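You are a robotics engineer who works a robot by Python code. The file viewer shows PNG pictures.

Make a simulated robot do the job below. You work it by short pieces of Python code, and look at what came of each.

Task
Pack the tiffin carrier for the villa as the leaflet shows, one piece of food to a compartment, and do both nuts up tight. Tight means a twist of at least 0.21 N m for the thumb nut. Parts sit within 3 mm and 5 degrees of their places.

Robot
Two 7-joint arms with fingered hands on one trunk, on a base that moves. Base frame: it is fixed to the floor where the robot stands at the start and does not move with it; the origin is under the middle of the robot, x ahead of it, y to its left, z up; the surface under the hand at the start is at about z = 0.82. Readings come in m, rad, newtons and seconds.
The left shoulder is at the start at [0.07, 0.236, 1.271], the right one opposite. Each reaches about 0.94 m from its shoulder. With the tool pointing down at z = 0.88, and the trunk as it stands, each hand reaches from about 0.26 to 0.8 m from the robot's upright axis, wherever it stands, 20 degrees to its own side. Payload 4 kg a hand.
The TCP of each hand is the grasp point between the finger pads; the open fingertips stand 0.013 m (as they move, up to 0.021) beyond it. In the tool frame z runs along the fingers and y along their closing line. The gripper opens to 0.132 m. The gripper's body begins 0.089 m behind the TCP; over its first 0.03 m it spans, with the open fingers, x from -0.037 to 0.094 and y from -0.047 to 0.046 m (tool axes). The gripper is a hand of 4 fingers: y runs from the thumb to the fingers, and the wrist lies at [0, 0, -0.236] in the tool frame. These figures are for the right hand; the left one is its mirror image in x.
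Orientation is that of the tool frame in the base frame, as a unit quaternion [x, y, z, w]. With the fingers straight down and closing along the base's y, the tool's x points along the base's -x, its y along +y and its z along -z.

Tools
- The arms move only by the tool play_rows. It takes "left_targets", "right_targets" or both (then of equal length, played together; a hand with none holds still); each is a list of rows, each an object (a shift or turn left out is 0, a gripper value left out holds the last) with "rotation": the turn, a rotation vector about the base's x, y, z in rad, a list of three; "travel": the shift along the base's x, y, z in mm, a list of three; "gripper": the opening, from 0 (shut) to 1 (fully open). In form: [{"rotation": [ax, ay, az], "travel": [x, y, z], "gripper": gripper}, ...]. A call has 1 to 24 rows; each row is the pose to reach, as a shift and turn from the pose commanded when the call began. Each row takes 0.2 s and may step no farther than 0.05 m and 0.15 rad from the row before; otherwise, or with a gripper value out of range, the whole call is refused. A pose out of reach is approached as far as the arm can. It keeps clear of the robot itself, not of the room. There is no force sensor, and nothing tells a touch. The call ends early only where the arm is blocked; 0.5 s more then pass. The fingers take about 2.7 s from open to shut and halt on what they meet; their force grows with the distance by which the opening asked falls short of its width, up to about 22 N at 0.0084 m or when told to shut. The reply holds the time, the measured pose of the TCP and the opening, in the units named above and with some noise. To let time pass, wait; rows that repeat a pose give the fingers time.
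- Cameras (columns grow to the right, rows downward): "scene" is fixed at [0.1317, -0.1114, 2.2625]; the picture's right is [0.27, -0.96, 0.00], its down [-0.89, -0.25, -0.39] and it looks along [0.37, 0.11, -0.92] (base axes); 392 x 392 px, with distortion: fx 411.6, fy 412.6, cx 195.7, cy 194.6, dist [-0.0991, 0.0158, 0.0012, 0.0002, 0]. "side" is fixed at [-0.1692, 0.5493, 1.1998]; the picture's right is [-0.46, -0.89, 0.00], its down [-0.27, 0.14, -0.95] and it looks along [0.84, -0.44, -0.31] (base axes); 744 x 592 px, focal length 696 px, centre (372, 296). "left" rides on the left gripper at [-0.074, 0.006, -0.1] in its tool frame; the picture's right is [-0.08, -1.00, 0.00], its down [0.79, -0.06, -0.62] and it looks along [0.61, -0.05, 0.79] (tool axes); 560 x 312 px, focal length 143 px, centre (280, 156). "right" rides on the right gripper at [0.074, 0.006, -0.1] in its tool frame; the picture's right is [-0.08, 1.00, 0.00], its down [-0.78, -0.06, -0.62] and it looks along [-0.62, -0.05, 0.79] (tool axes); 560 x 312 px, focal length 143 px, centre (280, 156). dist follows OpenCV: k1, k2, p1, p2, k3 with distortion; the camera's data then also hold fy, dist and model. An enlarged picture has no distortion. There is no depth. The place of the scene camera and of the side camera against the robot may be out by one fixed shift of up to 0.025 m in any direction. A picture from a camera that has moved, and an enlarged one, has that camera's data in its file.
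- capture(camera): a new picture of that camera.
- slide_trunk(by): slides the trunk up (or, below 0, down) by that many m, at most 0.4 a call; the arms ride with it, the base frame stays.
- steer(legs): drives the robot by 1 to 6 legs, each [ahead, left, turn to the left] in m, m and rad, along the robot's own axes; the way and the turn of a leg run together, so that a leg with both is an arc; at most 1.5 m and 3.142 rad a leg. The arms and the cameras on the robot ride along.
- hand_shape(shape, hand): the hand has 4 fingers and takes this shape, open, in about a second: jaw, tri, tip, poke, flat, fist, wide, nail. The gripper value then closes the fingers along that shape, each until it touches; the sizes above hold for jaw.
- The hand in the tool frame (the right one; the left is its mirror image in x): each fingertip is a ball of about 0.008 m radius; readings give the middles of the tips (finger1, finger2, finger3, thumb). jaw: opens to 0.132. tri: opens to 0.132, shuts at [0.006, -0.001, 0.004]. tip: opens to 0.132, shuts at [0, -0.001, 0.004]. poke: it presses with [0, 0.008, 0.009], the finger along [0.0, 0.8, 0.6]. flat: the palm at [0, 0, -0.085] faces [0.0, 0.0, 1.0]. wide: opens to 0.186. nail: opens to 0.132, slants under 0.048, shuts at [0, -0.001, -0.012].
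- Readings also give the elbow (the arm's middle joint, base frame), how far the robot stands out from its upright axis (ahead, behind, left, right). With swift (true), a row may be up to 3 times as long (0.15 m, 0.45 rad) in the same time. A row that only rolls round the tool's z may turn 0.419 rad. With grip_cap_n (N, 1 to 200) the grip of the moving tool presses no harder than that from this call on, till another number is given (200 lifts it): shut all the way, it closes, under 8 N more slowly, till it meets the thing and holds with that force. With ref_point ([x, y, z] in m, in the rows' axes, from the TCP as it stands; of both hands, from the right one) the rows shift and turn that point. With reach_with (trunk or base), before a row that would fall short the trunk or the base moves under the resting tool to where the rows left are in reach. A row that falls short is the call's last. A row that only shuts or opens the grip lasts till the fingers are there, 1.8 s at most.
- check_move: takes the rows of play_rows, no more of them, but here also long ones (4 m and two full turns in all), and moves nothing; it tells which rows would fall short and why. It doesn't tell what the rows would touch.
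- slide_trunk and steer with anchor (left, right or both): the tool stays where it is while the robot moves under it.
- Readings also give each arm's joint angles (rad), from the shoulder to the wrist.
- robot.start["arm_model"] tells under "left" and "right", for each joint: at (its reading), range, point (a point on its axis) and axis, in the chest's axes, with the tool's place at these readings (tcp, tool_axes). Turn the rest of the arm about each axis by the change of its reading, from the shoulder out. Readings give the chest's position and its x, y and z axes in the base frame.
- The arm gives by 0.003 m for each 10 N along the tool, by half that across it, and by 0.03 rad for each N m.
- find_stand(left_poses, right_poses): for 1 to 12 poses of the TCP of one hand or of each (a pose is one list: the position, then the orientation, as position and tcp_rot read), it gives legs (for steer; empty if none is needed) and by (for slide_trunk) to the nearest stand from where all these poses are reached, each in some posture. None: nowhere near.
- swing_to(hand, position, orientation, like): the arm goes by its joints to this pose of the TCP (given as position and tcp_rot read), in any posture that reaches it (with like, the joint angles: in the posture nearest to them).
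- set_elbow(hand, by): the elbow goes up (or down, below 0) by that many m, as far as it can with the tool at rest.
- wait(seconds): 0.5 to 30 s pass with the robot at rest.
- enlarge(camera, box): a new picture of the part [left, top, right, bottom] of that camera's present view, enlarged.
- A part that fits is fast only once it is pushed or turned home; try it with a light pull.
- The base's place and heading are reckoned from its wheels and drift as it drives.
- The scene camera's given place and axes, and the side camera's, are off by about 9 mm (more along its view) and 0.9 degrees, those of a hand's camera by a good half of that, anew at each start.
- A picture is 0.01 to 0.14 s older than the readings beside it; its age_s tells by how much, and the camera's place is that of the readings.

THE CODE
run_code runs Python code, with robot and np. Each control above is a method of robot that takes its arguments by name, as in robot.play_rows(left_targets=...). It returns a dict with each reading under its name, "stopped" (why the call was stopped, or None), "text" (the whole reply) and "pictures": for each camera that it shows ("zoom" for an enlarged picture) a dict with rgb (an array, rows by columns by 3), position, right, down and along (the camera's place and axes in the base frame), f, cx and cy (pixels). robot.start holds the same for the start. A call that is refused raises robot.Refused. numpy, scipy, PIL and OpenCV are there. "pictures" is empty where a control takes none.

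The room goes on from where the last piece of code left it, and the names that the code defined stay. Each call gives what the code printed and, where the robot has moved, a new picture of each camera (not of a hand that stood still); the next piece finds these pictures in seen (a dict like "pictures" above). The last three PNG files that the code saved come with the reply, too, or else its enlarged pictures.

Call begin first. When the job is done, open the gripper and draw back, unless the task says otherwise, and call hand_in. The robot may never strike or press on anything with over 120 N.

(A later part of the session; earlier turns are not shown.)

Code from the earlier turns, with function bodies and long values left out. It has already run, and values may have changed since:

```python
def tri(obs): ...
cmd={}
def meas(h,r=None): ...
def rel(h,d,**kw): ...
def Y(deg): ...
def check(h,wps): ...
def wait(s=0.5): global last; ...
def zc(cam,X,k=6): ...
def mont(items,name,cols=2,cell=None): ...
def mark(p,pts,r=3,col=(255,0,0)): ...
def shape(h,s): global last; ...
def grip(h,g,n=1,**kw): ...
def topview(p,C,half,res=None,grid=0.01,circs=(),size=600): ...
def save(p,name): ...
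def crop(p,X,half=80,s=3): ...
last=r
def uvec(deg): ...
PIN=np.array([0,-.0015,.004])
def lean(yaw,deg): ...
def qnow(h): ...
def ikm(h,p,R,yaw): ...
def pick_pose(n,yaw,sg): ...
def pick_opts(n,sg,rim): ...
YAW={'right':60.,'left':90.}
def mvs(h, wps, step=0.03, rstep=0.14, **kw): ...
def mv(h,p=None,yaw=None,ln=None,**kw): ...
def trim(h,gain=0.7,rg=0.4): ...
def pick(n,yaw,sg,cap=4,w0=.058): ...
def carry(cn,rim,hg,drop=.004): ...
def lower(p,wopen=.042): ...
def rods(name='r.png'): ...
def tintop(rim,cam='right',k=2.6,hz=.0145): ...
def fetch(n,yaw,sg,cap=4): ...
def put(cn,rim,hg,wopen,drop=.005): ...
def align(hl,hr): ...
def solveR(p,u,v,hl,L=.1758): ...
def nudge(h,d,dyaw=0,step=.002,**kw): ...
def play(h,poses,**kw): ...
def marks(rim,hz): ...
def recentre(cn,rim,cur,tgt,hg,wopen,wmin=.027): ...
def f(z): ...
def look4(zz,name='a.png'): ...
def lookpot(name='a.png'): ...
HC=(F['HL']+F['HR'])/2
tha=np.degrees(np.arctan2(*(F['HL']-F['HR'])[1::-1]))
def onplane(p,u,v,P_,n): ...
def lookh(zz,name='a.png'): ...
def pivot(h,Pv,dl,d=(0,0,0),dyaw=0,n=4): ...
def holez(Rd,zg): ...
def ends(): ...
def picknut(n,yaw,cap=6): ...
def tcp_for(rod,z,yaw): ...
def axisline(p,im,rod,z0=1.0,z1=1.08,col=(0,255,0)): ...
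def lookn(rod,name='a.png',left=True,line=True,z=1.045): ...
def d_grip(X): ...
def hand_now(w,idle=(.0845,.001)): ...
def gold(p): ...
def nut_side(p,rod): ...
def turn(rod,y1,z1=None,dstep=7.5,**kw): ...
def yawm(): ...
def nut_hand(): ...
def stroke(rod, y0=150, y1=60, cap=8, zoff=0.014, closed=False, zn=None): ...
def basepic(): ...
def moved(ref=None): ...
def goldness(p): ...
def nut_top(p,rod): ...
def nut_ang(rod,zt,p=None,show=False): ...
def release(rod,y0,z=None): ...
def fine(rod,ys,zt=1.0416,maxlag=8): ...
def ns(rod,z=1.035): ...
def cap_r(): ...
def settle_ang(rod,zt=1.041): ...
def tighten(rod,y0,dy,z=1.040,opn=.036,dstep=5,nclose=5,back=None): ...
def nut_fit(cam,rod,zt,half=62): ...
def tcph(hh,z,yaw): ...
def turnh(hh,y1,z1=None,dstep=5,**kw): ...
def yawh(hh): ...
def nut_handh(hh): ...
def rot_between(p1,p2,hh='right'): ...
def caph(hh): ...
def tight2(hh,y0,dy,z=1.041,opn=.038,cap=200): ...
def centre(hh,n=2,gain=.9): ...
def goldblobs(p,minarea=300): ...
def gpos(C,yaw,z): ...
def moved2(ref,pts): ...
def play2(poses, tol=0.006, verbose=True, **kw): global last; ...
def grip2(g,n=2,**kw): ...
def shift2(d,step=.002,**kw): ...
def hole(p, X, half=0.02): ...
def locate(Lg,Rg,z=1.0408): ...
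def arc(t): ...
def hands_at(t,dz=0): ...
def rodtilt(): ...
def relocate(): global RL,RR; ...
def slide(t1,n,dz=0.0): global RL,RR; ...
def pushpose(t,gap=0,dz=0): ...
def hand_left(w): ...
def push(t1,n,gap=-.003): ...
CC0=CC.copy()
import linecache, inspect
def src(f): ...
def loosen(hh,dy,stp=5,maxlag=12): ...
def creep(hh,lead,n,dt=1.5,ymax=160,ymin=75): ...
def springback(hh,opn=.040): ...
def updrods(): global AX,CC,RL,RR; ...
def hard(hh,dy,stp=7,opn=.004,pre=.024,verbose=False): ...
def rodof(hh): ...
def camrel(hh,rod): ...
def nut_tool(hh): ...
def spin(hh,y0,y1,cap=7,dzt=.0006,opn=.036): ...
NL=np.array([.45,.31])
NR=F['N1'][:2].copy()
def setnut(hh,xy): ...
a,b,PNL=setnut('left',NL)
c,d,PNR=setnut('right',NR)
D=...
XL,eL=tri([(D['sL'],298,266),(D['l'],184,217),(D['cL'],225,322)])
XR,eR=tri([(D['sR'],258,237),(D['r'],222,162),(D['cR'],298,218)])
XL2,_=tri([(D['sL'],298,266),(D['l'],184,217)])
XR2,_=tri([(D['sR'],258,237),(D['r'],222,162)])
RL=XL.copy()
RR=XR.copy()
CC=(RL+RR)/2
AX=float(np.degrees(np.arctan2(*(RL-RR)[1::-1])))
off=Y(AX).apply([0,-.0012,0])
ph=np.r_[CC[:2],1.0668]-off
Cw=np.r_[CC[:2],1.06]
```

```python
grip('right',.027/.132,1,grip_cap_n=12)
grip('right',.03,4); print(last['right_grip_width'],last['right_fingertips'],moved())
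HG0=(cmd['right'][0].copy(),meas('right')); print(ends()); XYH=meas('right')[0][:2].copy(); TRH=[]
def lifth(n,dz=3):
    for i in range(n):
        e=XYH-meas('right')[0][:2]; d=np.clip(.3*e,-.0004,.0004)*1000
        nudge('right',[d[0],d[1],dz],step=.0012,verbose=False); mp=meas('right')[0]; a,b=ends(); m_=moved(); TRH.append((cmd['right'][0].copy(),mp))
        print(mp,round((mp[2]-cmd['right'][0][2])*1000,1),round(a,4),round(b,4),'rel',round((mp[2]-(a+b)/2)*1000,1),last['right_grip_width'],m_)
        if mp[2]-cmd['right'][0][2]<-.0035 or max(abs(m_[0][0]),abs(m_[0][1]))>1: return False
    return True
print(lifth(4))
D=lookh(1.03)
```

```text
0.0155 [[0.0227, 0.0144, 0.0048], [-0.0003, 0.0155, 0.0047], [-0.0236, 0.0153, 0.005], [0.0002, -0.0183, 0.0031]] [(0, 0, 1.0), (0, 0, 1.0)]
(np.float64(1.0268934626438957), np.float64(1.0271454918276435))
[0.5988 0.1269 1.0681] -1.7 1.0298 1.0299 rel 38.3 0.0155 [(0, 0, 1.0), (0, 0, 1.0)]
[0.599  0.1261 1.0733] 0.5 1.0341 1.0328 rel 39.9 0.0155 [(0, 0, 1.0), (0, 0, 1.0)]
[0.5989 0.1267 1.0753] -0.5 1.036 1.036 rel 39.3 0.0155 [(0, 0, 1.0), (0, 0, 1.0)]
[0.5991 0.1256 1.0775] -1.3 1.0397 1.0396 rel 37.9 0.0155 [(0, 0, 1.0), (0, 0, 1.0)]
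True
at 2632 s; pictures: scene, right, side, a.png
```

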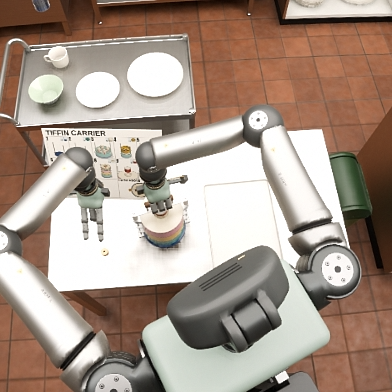

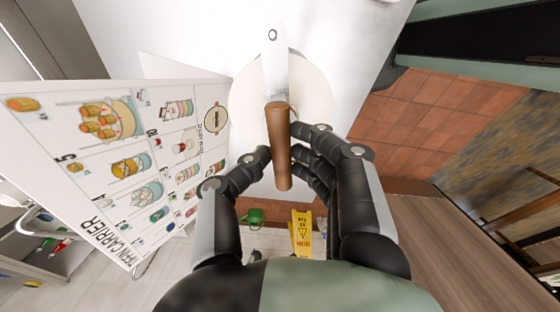

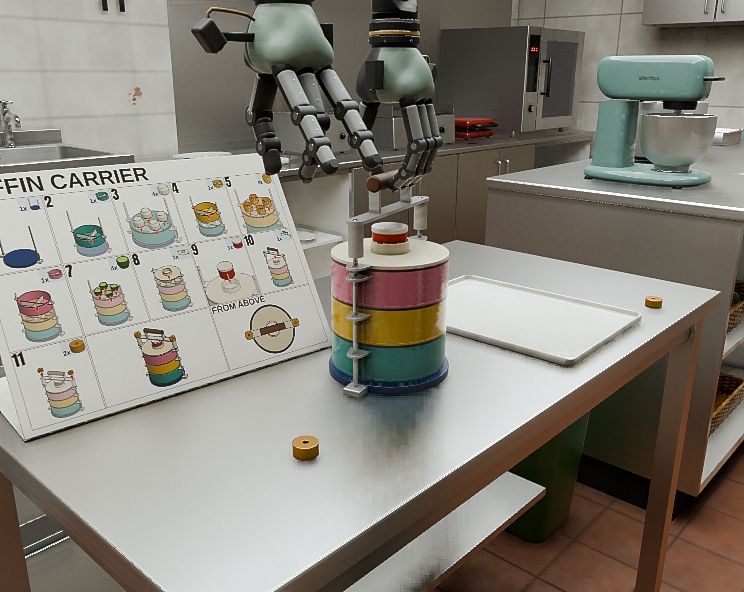

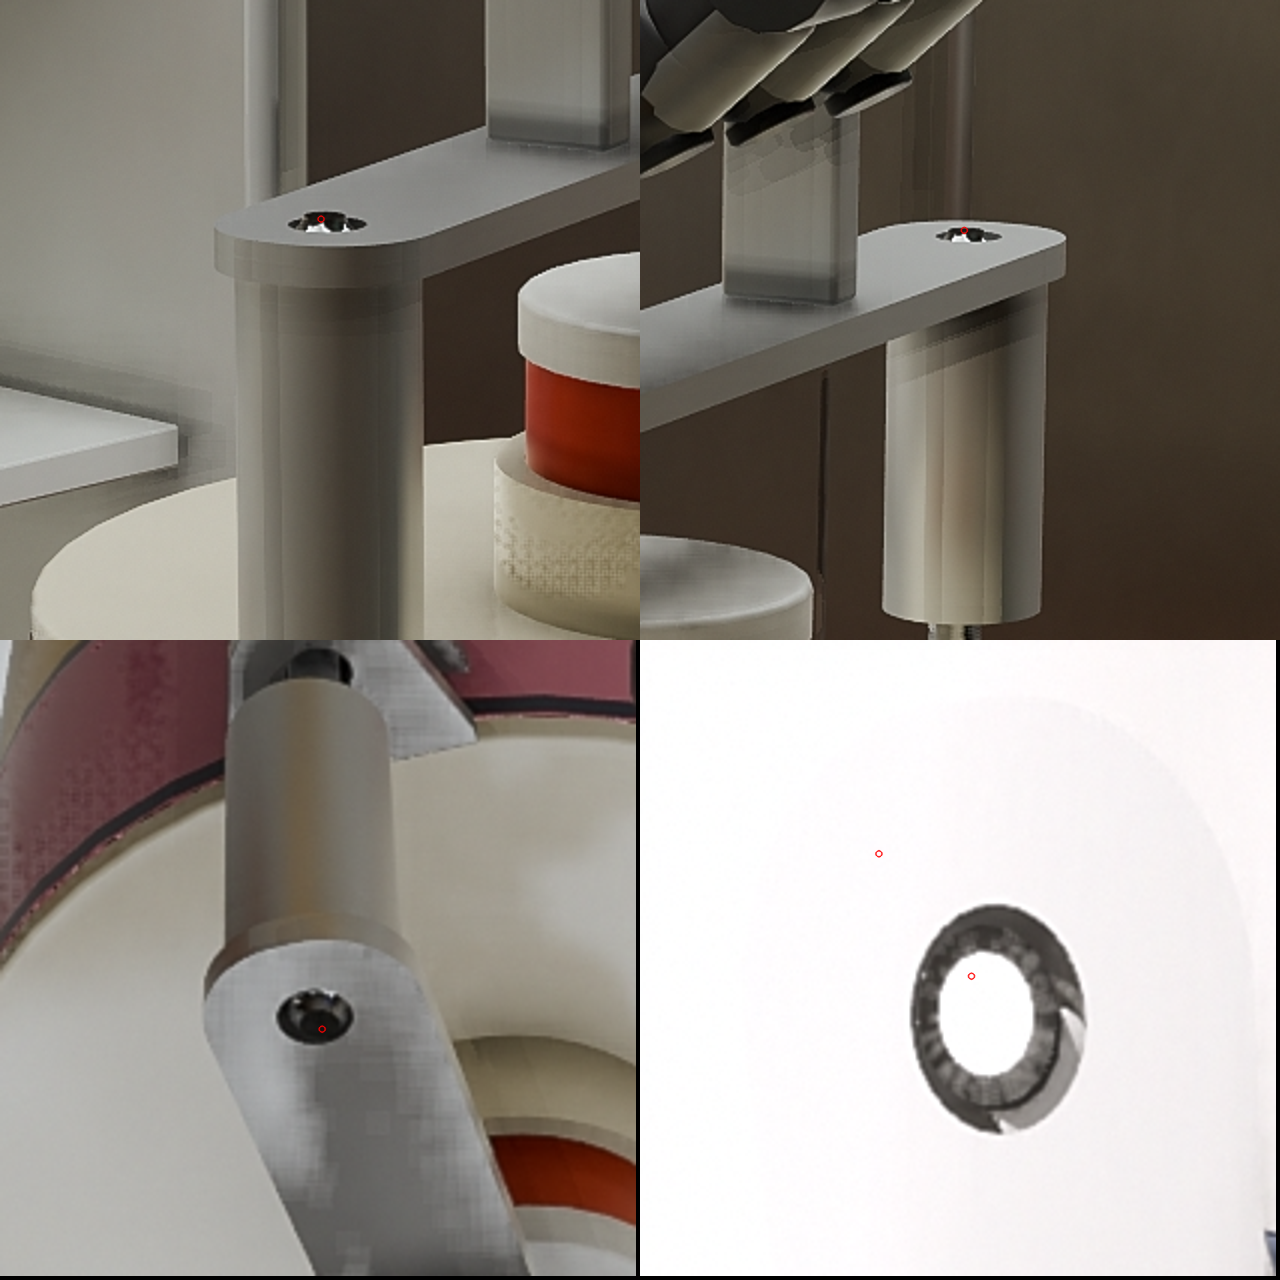

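```python
ok=lifth(16); print(ok); wait(.5)
D=lookh(1.064); HREF=D; HPOSE=(cmd['right'][0].copy(),meas('right'))
```

```text
[0.5982 0.1268 1.0816] -0.2 1.0429 1.0425 rel 38.9 0.0155 [(0, 0, 1.0), (0, 0, 1.0)]
[0.598  0.1261 1.0842] -0.6 1.0452 1.0457 rel 38.8 0.0155 [(0, 0, 1.0), (0, 0, 1.0)]
[0.5981 0.1273 1.0865] -1.3 1.0489 1.0484 rel 37.9 0.0155 [(0, 0, 1.0), (0, 0, 1.0)]
[0.5989 0.126  1.0901] -0.7 1.0511 1.0513 rel 38.9 0.0155 [(0, 0, 1.0), (0, 0, 1.0)]
[0.5993 0.1271 1.0937] -0.1 1.0542 1.0544 rel 39.4 0.0155 [(0, 0, 1.0), (0, 0, 1.0)]
[0.5975 0.1273 1.095 ] -1.8 1.0568 1.0576 rel 37.8 0.0155 [(0, 0, 1.0), (0, 0, 1.0)]
[0.5988 0.1266 1.0992] -0.6 1.0601 1.0607 rel 38.8 0.0155 [(0, 0, 1.0), (0, 0, 1.0)]
[0.5992 0.1263 1.102 ] -0.8 1.0639 1.0638 rel 38.2 0.0155 [(0, 0, 1.0), (0, 0, 1.0)]
[0.5979 0.1264 1.106 ] 0.2 1.0663 1.0669 rel 39.4 0.0155 [(0, 0, 1.0), (0, 0, 1.0)]
[0.5985 0.1263 1.1076] -1.2 1.0689 1.0698 rel 38.2 0.0155 [(0, 0, 1.0), (0, 0, 1.0)]
[0.5987 0.1269 1.1123] 0.5 1.0725 1.0731 rel 39.5 0.0155 [(0, 0, 1.0), (0, 0, 1.0)]
[0.5986 0.1275 1.1124] -2.4 1.0755 1.0755 rel 36.9 0.0156 [(0, 0, 1.0), (0, 0, 1.0)]
[0.5985 0.1261 1.1175] -0.3 1.0779 1.0777 rel 39.7 0.0156 [(0, 0, 1.0), (0, 0, 1.0)]
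[0.5975 0.1262 1.1208] 0.0 1.0809 1.0806 rel 40.1 0.0156 [(0, 0, 1.0), (0, 0, 1.0)]
[0.5976 0.1278 1.1236] -0.2 1.0848 1.0845 rel 38.9 0.0156 [(0, 0, 1.0), (0, 0, 1.0)]
[0.598  0.1266 1.126 ] -0.8 1.0882 1.0878 rel 38.0 0.0156 [(0, 0, 1.0), (0, 0, 1.0)]
True
at 2647 s; pictures: scene, right, side, a.png
```

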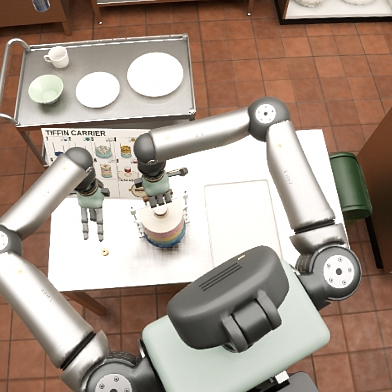

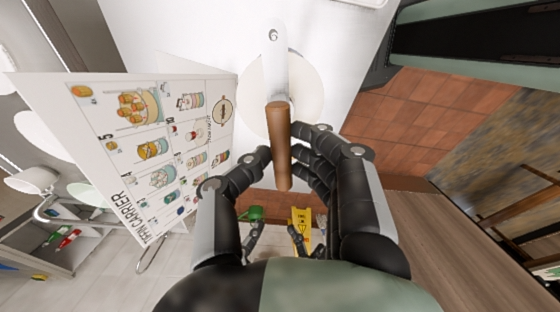

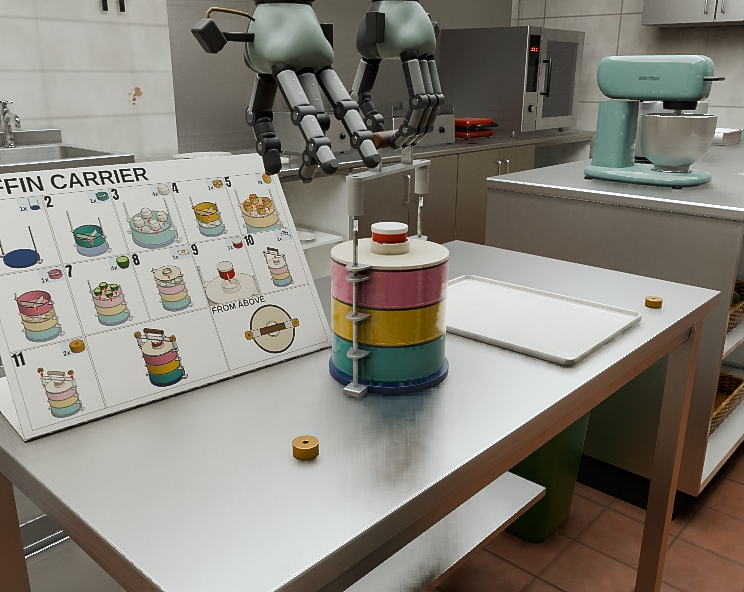

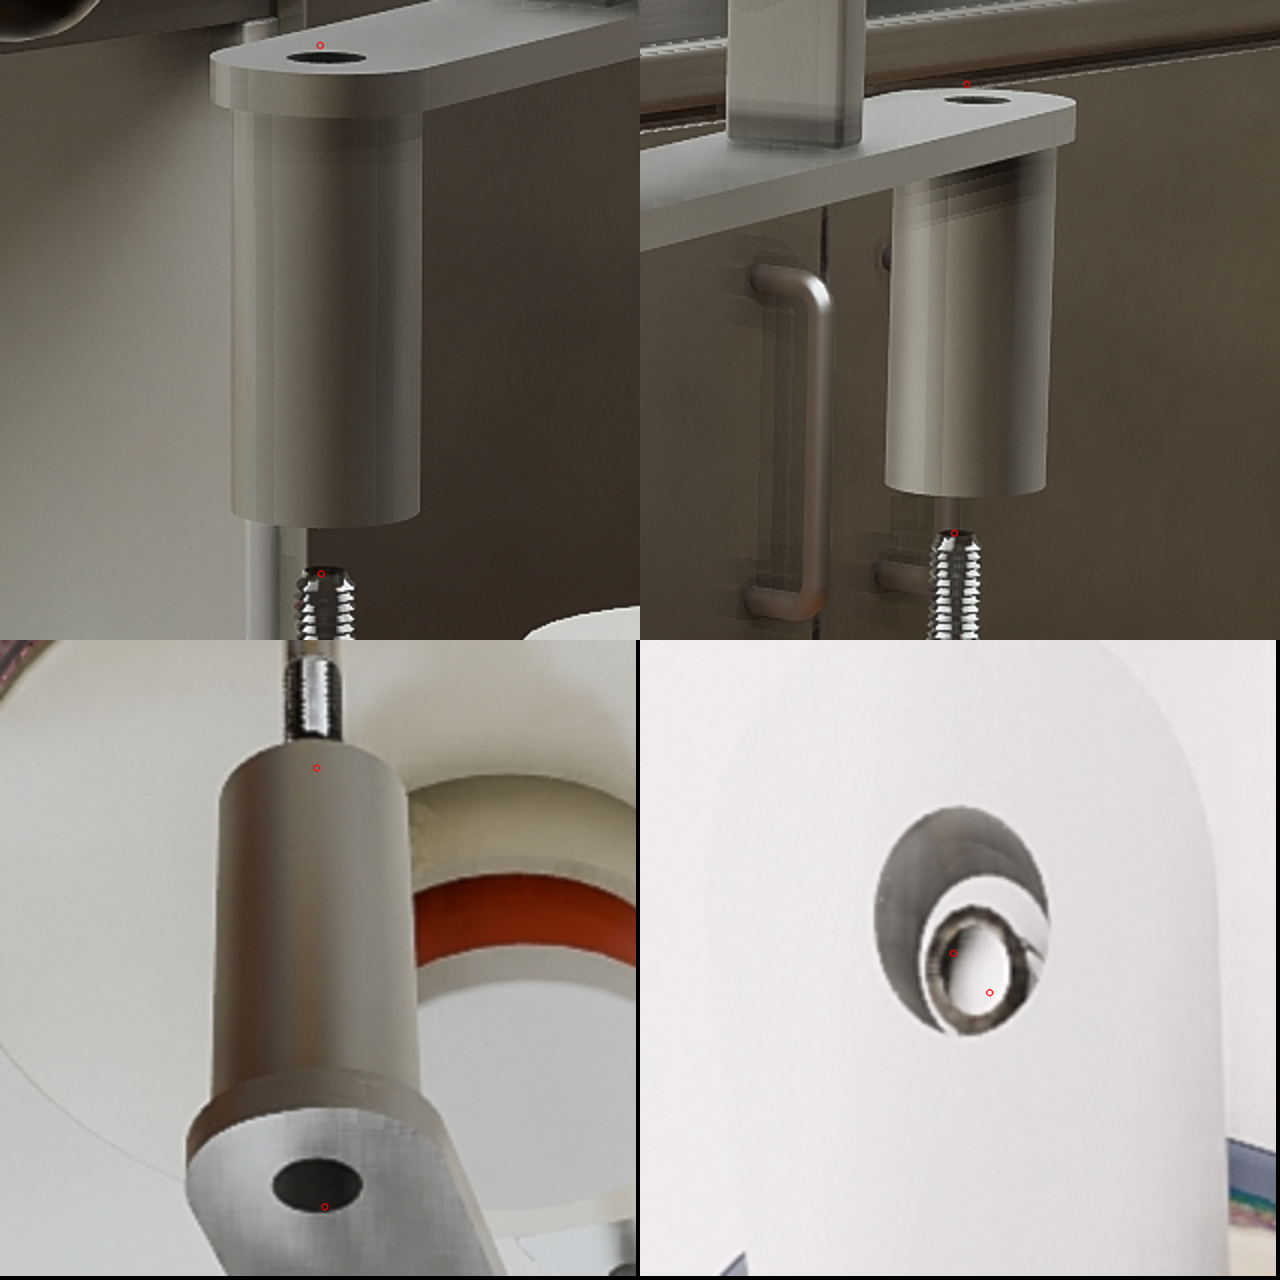

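```python
LVIEW=(cmd['left'][0].copy(),YAW['left'])
mv('left',[.42,.42,1.15],90)
mv('right',[*cmd['right'][0][:2],1.15],step=.008,verbose=False)
print(HC,tha,check('right',[([HC[0],HC[1],1.15],Y(tha)),([HC[0],HC[1],.902],Y(tha))]).split('\n')[0])
mvs('right',[([HC[0]+.005,HC[1],1.15],tha,None),([HC[0],HC[1],.95],None,None)],step=.02,rstep=.08)
trim('right'); mv('right',[HC[0],HC[1],.915],step=.008,verbose=False); wait(.5)
trim('right',.5); mv('right',[HC[0],HC[1],.906],step=.002); wait(.5)
a=zc('side',HC+[0,0,-.01],4.2); save(a,'a.png')
```

```text
t=2649.1 left p=[0.4205 0.419  1.1517] rpy=[ 0.    0.32 90.16] w=0.0408 q=[ 1.955  0.67  -2.18   1.496 -1.227  0.325 -1.511] stop=None err mm [ 0.5 -1.   1.7]
[0.4565 0.0644 0.8635] 97.06758048596672 every row is in reach
t=2654.4 right p=[0.4558 0.0644 0.9488] rpy=[-0.06  0.41 97.29] w=0.0151 q=[ 1.463  0.049 -2.101  1.742 -1.063 -0.197  0.707] stop=None err mm [-0.7  0.  -1.2]
t=2657.8 right p=[0.4557 0.0641 0.9063] rpy=[ 0.08 -0.09 96.65] w=0.0151 q=[ 1.377  0.035 -2.149  1.644 -0.998 -0.237  0.642] stop=None err mm [-0.8 -0.3  0.3]
at 2658 s; pictures: scene, right, left, side, a.png
```

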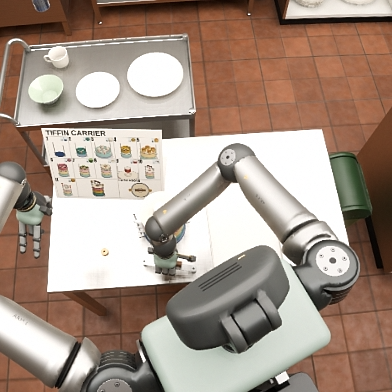

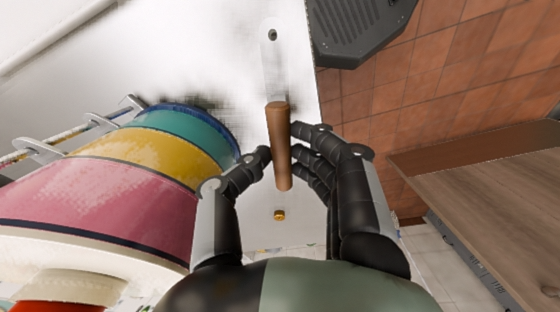

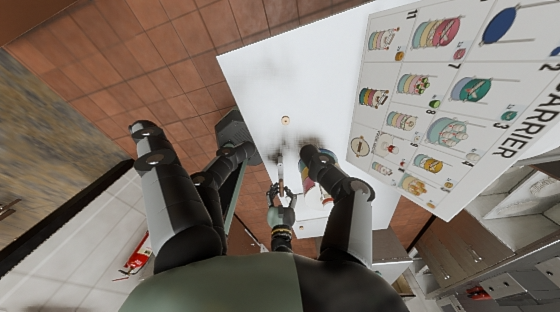

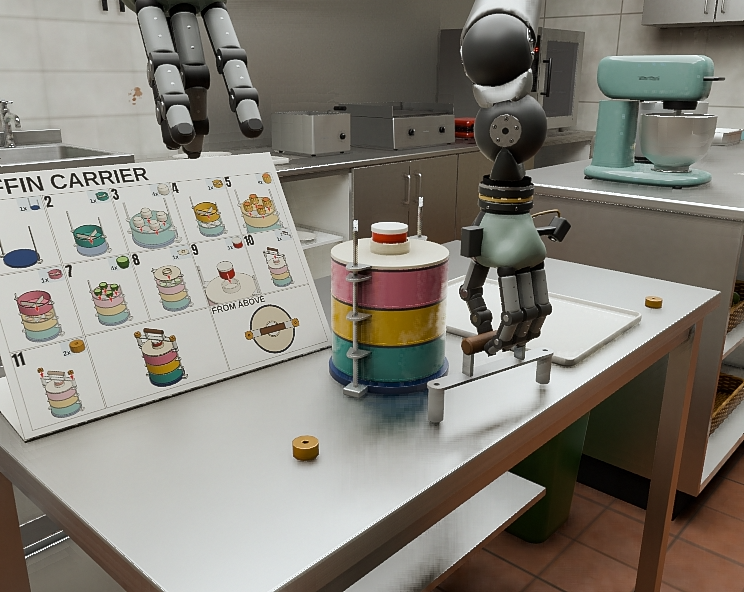

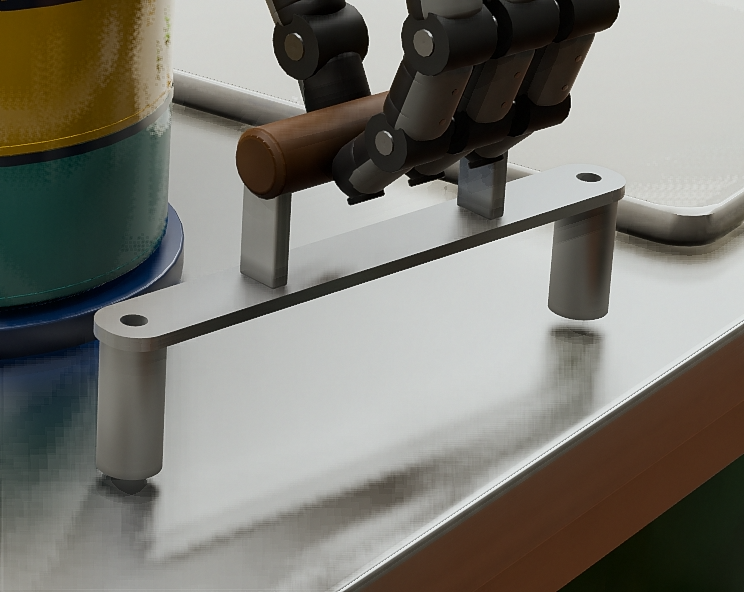

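```python
HT=np.array([.645,-.172]); yh=111.
print(check('right',[([HC[0],HC[1],1.0],Y(tha)),([.50,-.08,1.0],Y(tha)),([*HT,1.0],Y(yh)),([*HT,.904],Y(yh))]).split('\n')[0])
mvs('right',[([HC[0],HC[1],.99],None,None),([.49,-.10,.99],None,None),([.56,-.17,.99],100,None),([*HT,.99],yh,None),([*HT,.95],None,None)],step=.02,rstep=.08)
trim('right'); mv('right',[*HT,.918],step=.008,verbose=False); wait(.5)
trim('right',.5); mv('right',[*HT,.9085],step=.002); wait(.5)
a=zc('side',[*HT,.85],5); save(a,'a.png')
```

```text
every row is in reach
t=2665.2 right p=[ 0.6464 -0.1719  0.9501] rpy=[ -0.06   0.09 110.94] w=0.0147 q=[ 1.428  0.99  -2.129  2.061 -0.986 -0.377 -0.22 ] stop=None err mm [1.4 0.1 0.1]
t=2668.4 right p=[ 0.6441 -0.1719  0.9077] rpy=[ -0.06   0.09 110.94] w=0.0147 q=[ 1.333  0.946 -2.14   1.965 -0.888 -0.407 -0.284] stop=None err mm [-0.9  0.1 -0.8]
at 2669 s; pictures: scene, right, side, a.png
```

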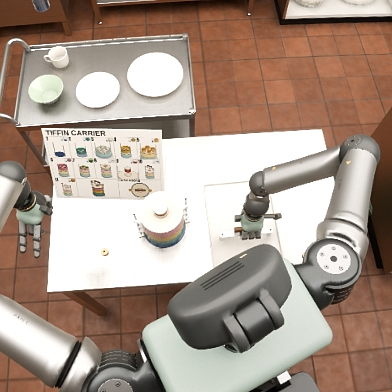

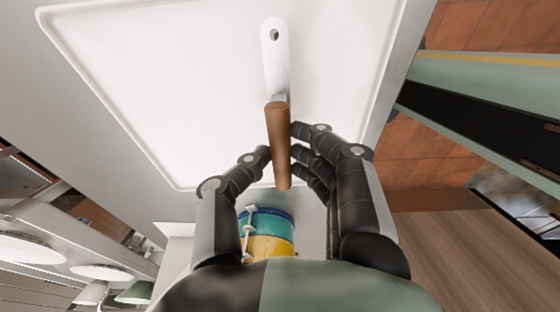

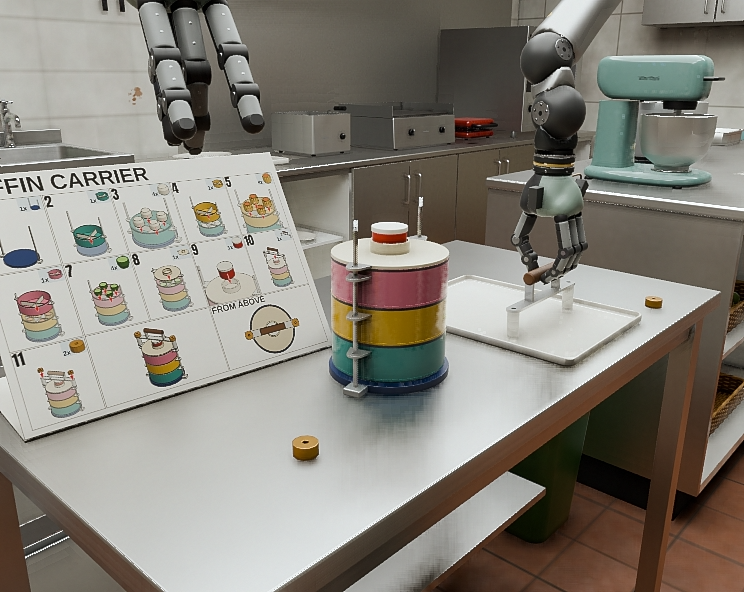

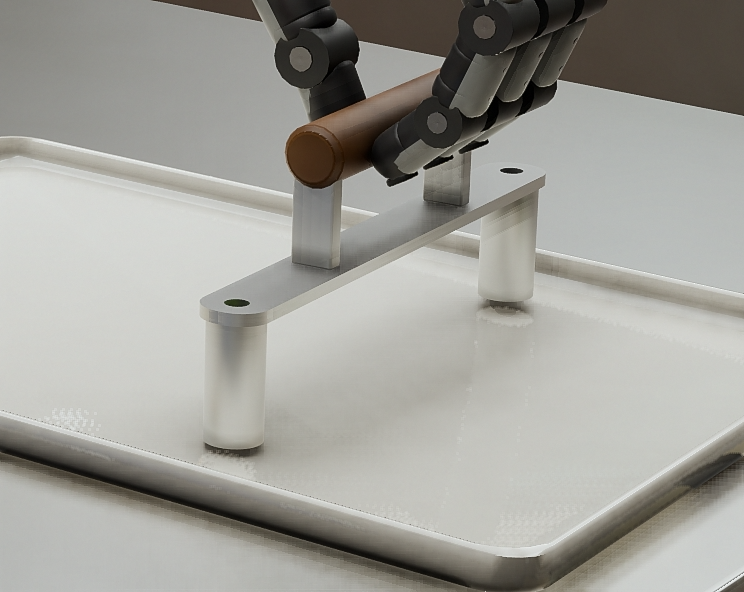

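```python
nudge('right',[0,0,-3.5],step=.001); wait(.5)
a=zc('side',[*HT,.85],5); HSET=(cmd['right'][0].copy(),meas('right'))
grip('right',.022/.132,2); grip('right',.04/.132,2); wait(.5)
rel('right',[0,0,.04],step=.008,verbose=False); mv('right',[*HT,1.0],verbose=False)
b=zc('side',[*HT,.85],5); mont([a,b],'a.png')
```

```text
t=2670.6 right p=[ 0.6432 -0.1721  0.9042] rpy=[ -0.16   0.03 110.94] w=0.0147 q=[ 1.325  0.944 -2.142  1.958 -0.88  -0.41  -0.291] stop=None err mm [-1.8 -0.1 -0.8]
at 2677 s; pictures: scene, right, side, a.png
```

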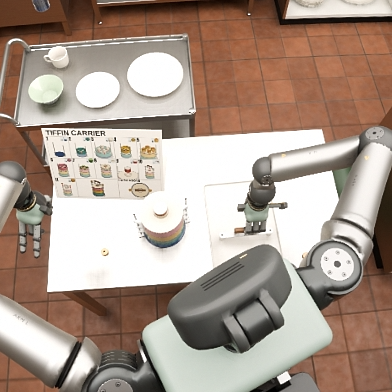

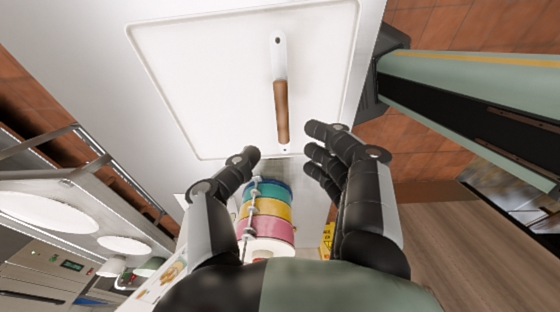

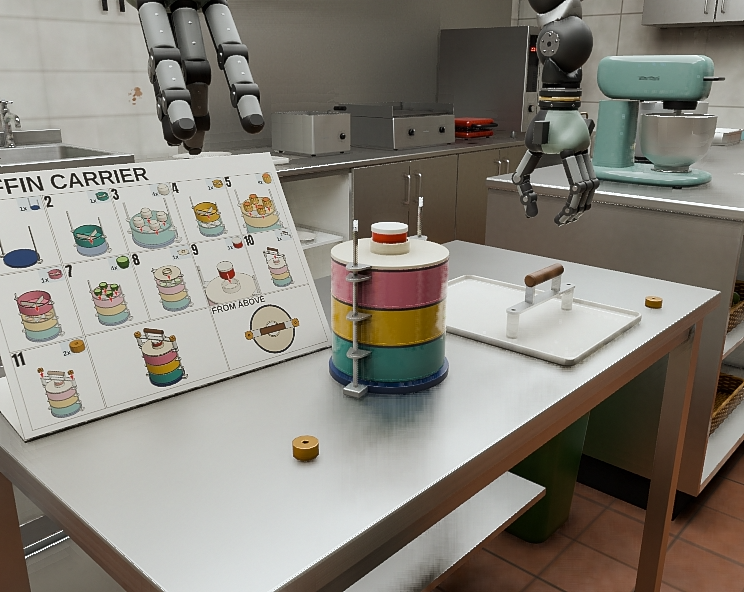

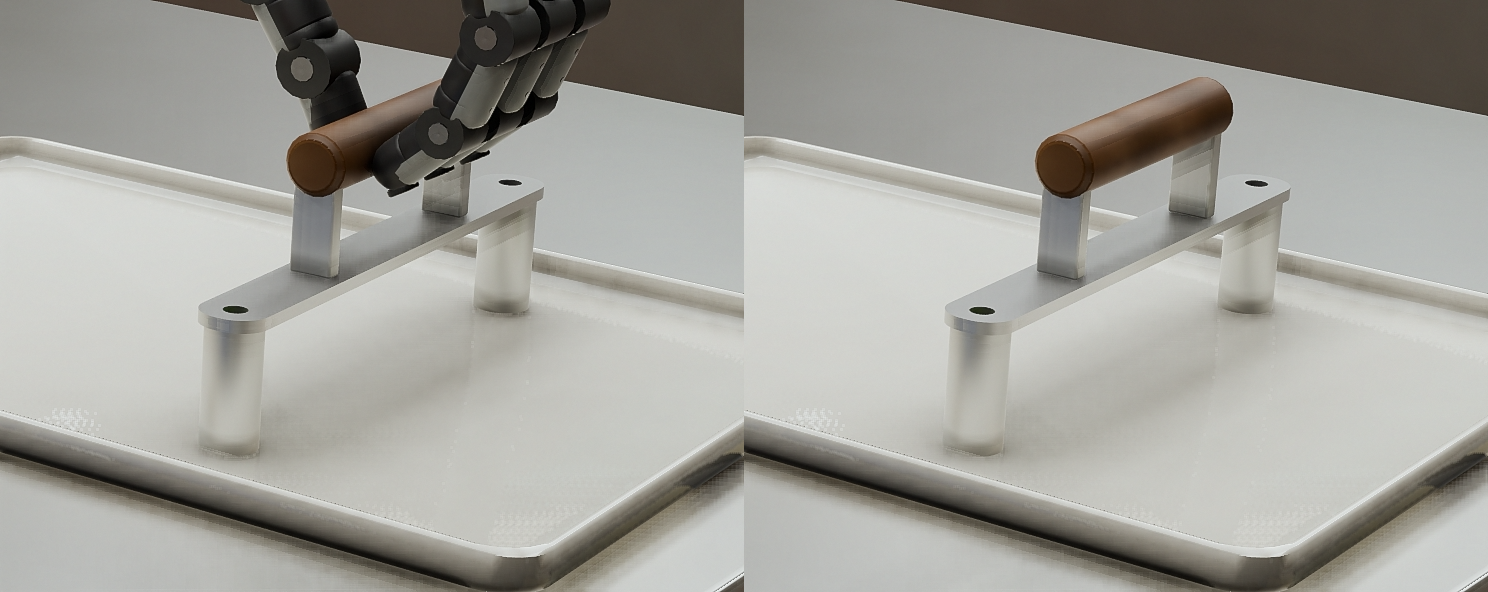

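```python
mv('right',[.70,-.08,1.10],AX,0)
shape('right','tip'); grip('right',.060/.132,2,grip_cap_n=6)
R=lean(AX,0); pf=np.r_[CC[:2],.9845+.0278]-R.apply(PIN); print(PIN,pf)
mv('right',np.r_[pf[:2],1.10],AX,0,verbose=False)
trim('right'); mv('right',pf+[0,0,.03],step=.012,verbose=False)
trim('right',.5); mv('right',pf,step=.005); wait(.5)
Cp=np.r_[CC[:2],1.005]; a=crop(zc('side',Cp),Cp,160,2); b=zc('right',Cp,2.6)
grip('right',.2,4,grip_cap_n=6); print(last['right_grip_width'],last['right_fingertips'],moved()); POTP=(cmd['right'][0].copy(),meas('right'))
for k in range(5): nudge('right',[0,0,4],step=.0015,verbose=False)
wait(.5); print(last['right_grip_width'],moved())
c=crop(zc('side',Cp),Cp,160,2); d=zc('right',Cp,2.6)
mont([a,c,b,d],'a.png')
```

```text
t=2678.9 right p=[ 0.6982 -0.0807  1.1016] rpy=[  0.26   0.01 123.28] w=0.0384 q=[ 1.773  0.867 -1.983  2.007 -1.281  0.012 -0.304] stop=None err mm [-1.8 -0.7  1.6]
[ 0.     -0.0015  0.004 ] [0.5987 0.1264 1.0163]
t=2689.4 right p=[0.5976 0.1255 1.0159] rpy=[  0.16  -0.05 123.28] w=0.0605 q=[ 1.56   0.183 -1.993  1.456 -1.145  0.037 -0.136] stop=None err mm [-1.1 -0.9 -0.4]
0.0415 [[0.0228, 0.0872, 0.0004], [-0.0001, 0.0279, 0.0051], [-0.0237, 0.0852, -0.0004], [-0.0005, -0.0307, 0.0032]] [(0, 0, 1.0), (0, 0, 1.0)]
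0.0407 [(0, 0, 1.0), (0, 0, 1.0)]
at 2697 s; pictures: scene, right, side, a.png
```

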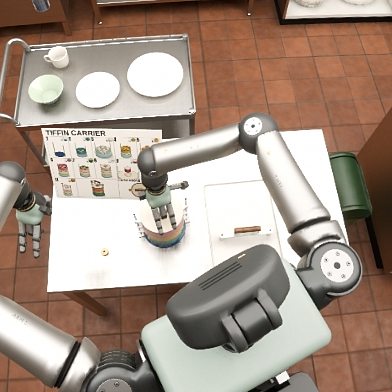

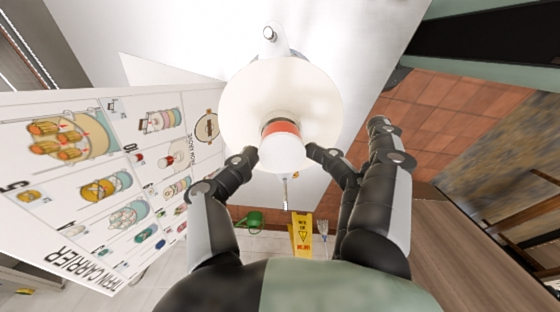

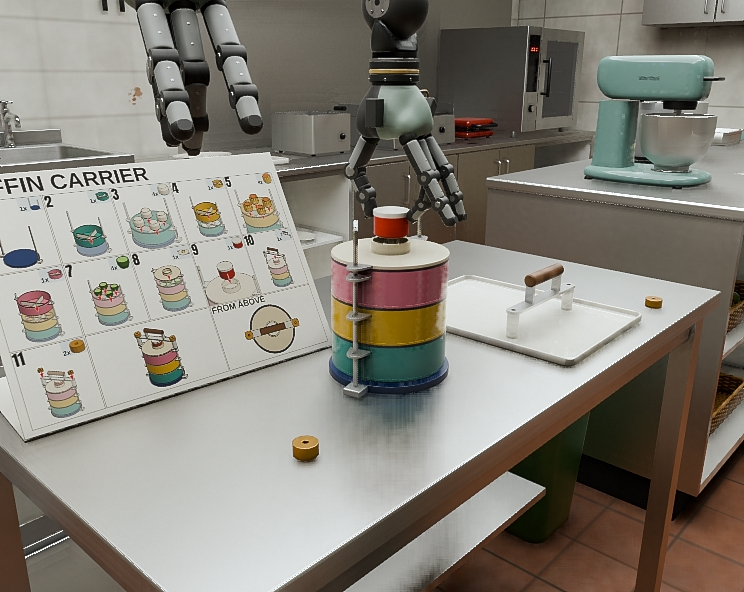

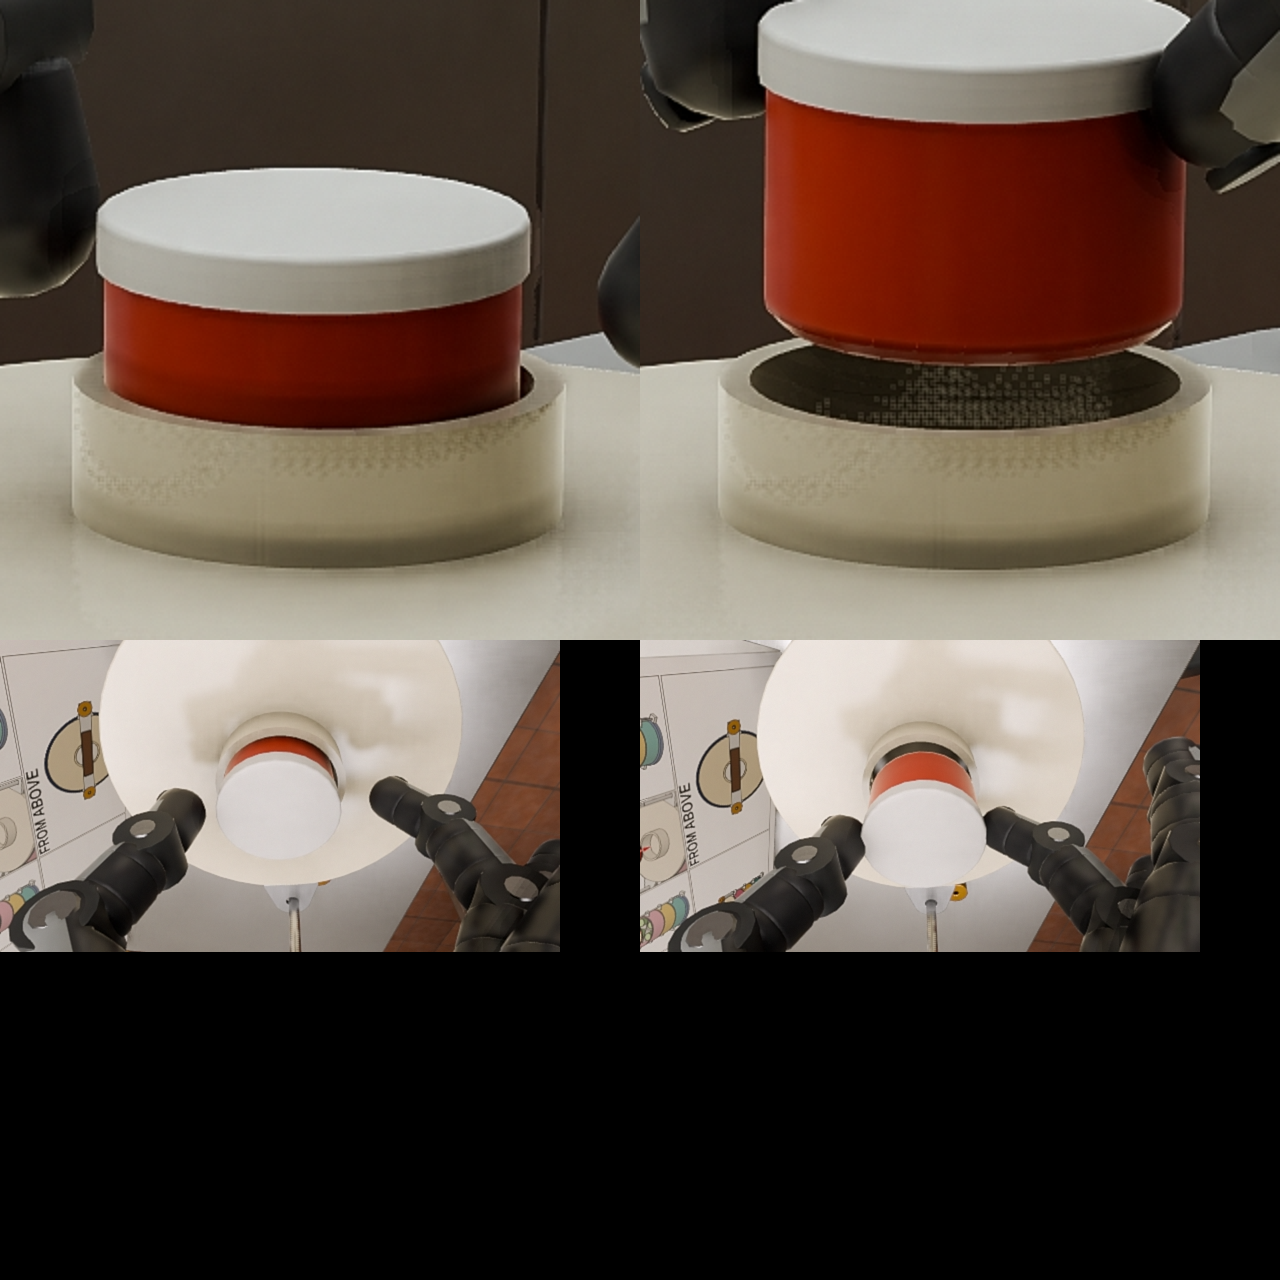

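```python
PT_=np.array([.79,-.075])
mvs('right',[([*cmd['right'][0][:2],1.10],None,None),([.72,.0,1.10],111,None),([*PT_,1.05],None,None),([*PT_,.90],None,None)],step=.02,rstep=.08)
print(last['right_grip_width'])
trim('right'); mv('right',[*PT_,.865],step=.008,verbose=False); wait(.5)
trim('right',.5); mv('right',[*PT_,.8555],step=.002); wait(.5); PSET=(cmd['right'][0].copy(),meas('right'))
X=np.r_[PT_,.84]; a=crop(zc('side',X),X,160,2)
grip('right',.058/.132,2); wait(.5)
rel('right',[0,0,.04],step=.008,verbose=False); b=crop(zc('side',X),X,160,2)
mvs('right',[([*PT_,1.05],None,None),([*(RR[:2]-.10*uvec(AX)[:2]),1.11],AX,None)])
RVIEW=(cmd['right'][0].copy(),YAW['right'])
shape('left','jaw'); grip('left',.072/.132,2,grip_cap_n=15)
offL=Y(AX).apply([0,-.0012,0]); pl_=np.r_[CC[:2],.9975]-offL
print(check('left',[(np.r_[pl_[:2],1.12],Y(AX)),(pl_,Y(AX))]).split('\n')[0])
mvs('left',[([.50,.28,1.13],AX,0),(np.r_[pl_[:2],1.12],None,None)],step=.025)
trim('left'); mv('left',pl_+[0,0,.03],step=.012,verbose=False)
trim('left',.5); mv('left',pl_+[0,0,.004],step=.005); wait(.5)
Cp=np.r_[CC[:2],.995]; c=crop(zc('side',Cp,5),Cp,160,2); d=topview(zc('left',Cp,2.5),[*CC[:2],.9975],.06,size=640,circs=[(np.r_[CC[:2],0],.0258)])
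mont([a,b,c,d],'a.png')
```

```text
t=2704.2 right p=[ 0.7896 -0.0748  0.898 ] rpy=[ -0.09  -0.07 110.62] w=0.0407 q=[ 1.405  0.667 -2.162  1.354 -0.862  0.007 -0.468] stop=None err mm [-0.4  0.2 -2. ]
0.0407
t=2707.7 right p=[ 0.7908 -0.0754  0.8569] rpy=[  0.06  -0.09 111.19] w=0.0407 q=[ 1.309  0.607 -2.168  1.225 -0.794  0.023 -0.511] stop=None err mm [ 0.8 -0.4  1.4]
t=2714.5 right p=[ 0.7029 -0.0296  1.1109] rpy=[ -0.05   0.1  123.28] w=0.0576 q=[ 1.799  0.716 -2.007  1.876 -1.248  0.075 -0.283] stop=None err mm [-0.2  0.2  0.9]
every row is in reach
t=2722.4 left p=[0.5985 0.1259 1.1191] rpy=[ -0.05   0.1  123.28] w=0.0708 q=[ 1.768  0.03  -1.946  1.438 -1.227  0.239 -0.309] stop=None err mm [-0.5 -0.7 -0.9]
t=2725.9 left p=[0.5994 0.1267 1.0013] rpy=[  0.1    0.05 123.28] w=0.0708 q=[ 1.557 -0.031 -2.063  1.281 -1.093  0.119 -0.377] stop=None err mm [ 0.4  0.1 -0.2]
at 2726 s; pictures: scene, right, left, side, a.png
```

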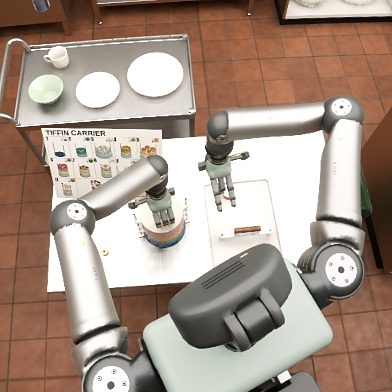

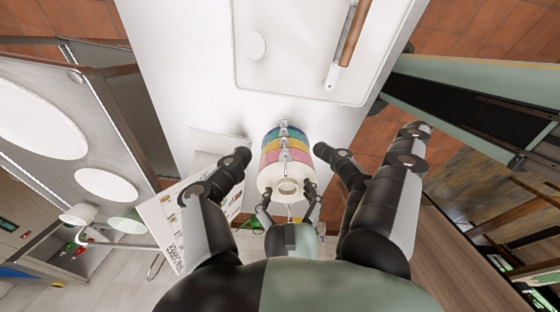

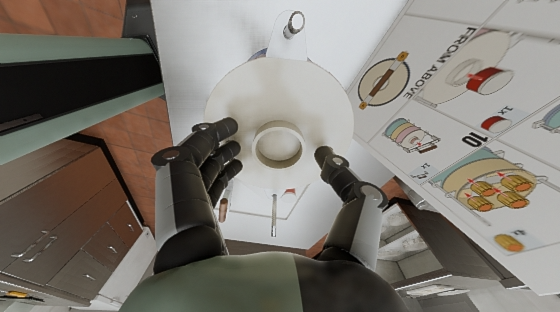

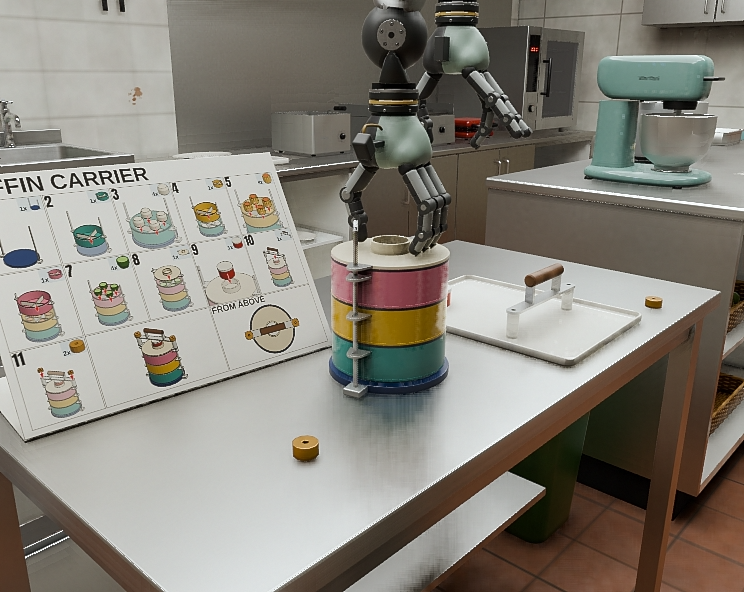

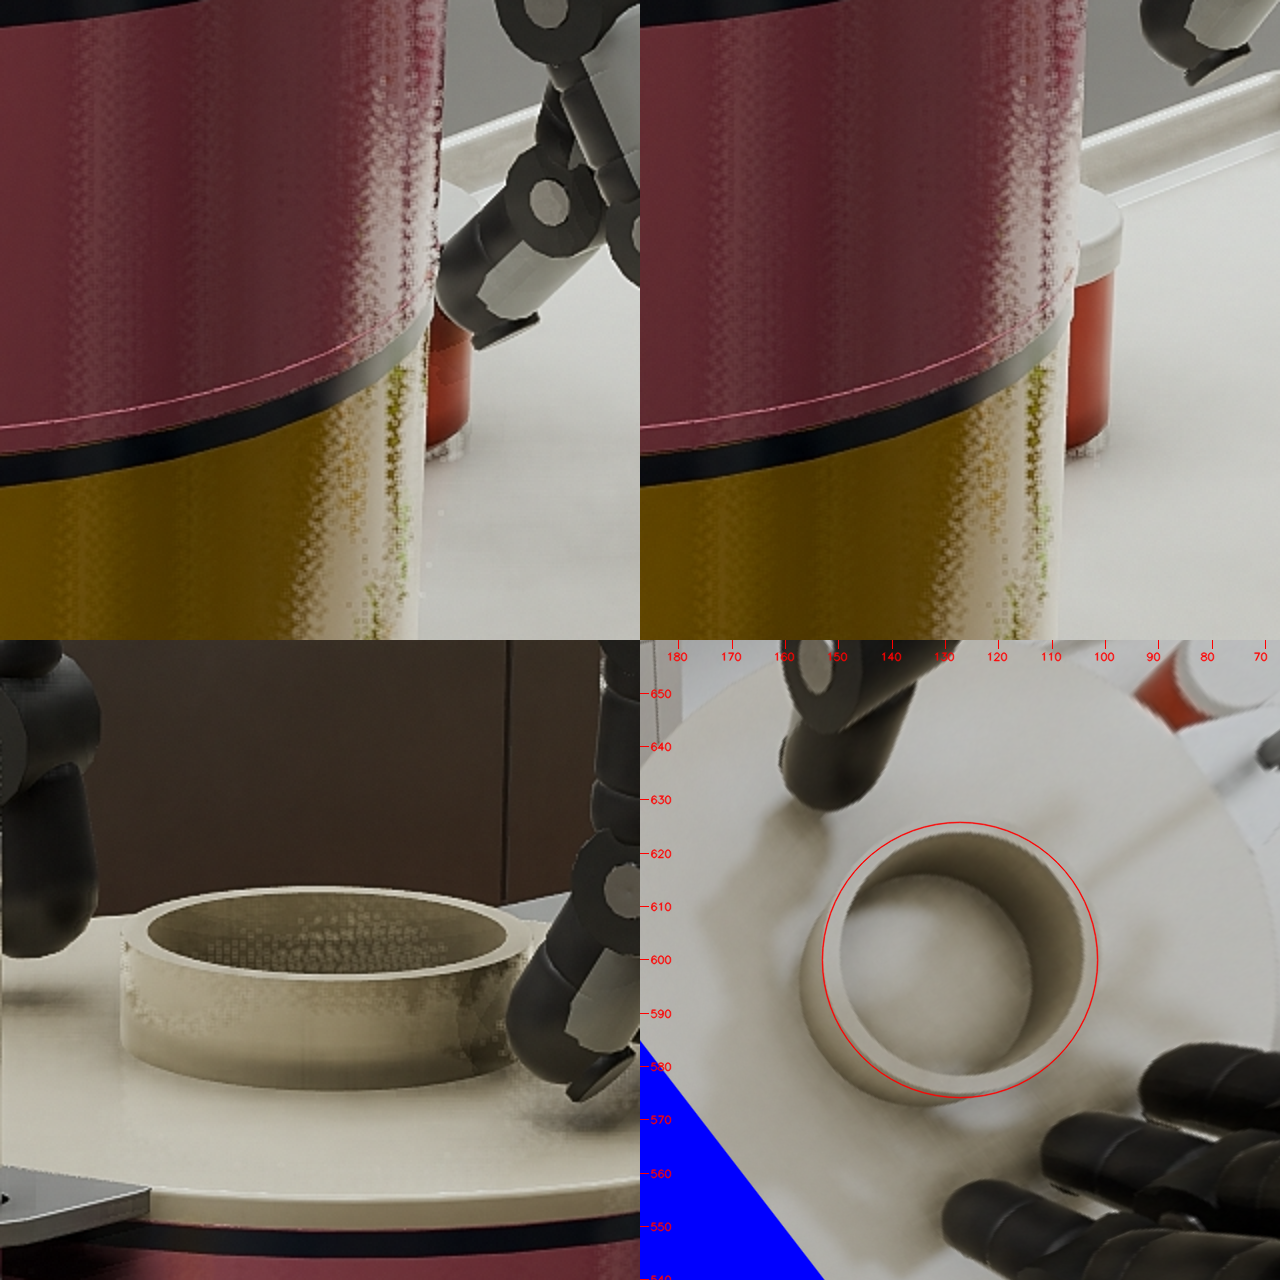

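```python
nudge('left',[0,0,-2.6],step=.001); wait(.5)
grip('left',.058/.132,1,grip_cap_n=15)
grip('left',.15,4); print(last['left_grip_width'],last['left_fingertips'],moved())
XYL=meas('left')[0][:2].copy(); LIDP=(cmd['left'][0].copy(),meas('left')); TRL=[]
def lift_(hh,XY,n,dz=4,TR=None):
    for i in range(n):
        e=XY-meas(hh)[0][:2]; d=np.clip(.3*e,-.0004,.0004)*1000
        nudge(hh,[d[0],d[1],dz],step=.0015,verbose=False); mp=meas(hh)[0]; m_=moved()
        if TR is not None: TR.append((cmd[hh][0].copy(),mp))
        print(mp,round((mp[2]-cmd[hh][0][2])*1000,1),last[hh+'_grip_width'],m_)
        if mp[2]-cmd[hh][0][2]<-.0035 or max(abs(m_[0][0]),abs(m_[0][1]))>1: return False
    return True
print(lift_('left',XYL,5,TR=TRL))
save(zc('side',[CC[0],CC[1],1.0],4.5),'a.png')
```

```text
t=2727.1 left p=[0.599  0.1245 0.9992] rpy=[ -0.05   0.1  123.28] w=0.0708 q=[ 1.553 -0.031 -2.065  1.279 -1.089  0.117 -0.379] stop=None err mm [ 0.  -2.1  0.3]
0.0409 [[-0.0223, 0.0221, 0.0053], [-0.0005, 0.0324, 0.0067], [0.0235, 0.0223, 0.0039], [0.0003, -0.032, 0.0029]] [(0, 0, 1.0), (0, 0, 1.0)]
[0.6005 0.1274 1.0015] -1.4 0.0407 [(0, 0, 1.0), (0, 0, 1.0)]
[0.6006 0.1276 1.0055] -1.4 0.0407 [(0, 0, 1.0), (0, 0, 1.0)]
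[0.6004 0.127  1.0101] -0.8 0.0407 [(0, 0, 1.0), (0, 0, 1.0)]
[0.6013 0.1266 1.0143] -0.6 0.0407 [(0, 0, 1.0), (0, 0, 1.0)]
[0.6004 0.1272 1.0184] -0.5 0.0405 [(0, 0, 0.99), (0, 0, 1.0)]
True
at 2735 s; pictures: scene, left, side, a.png
```

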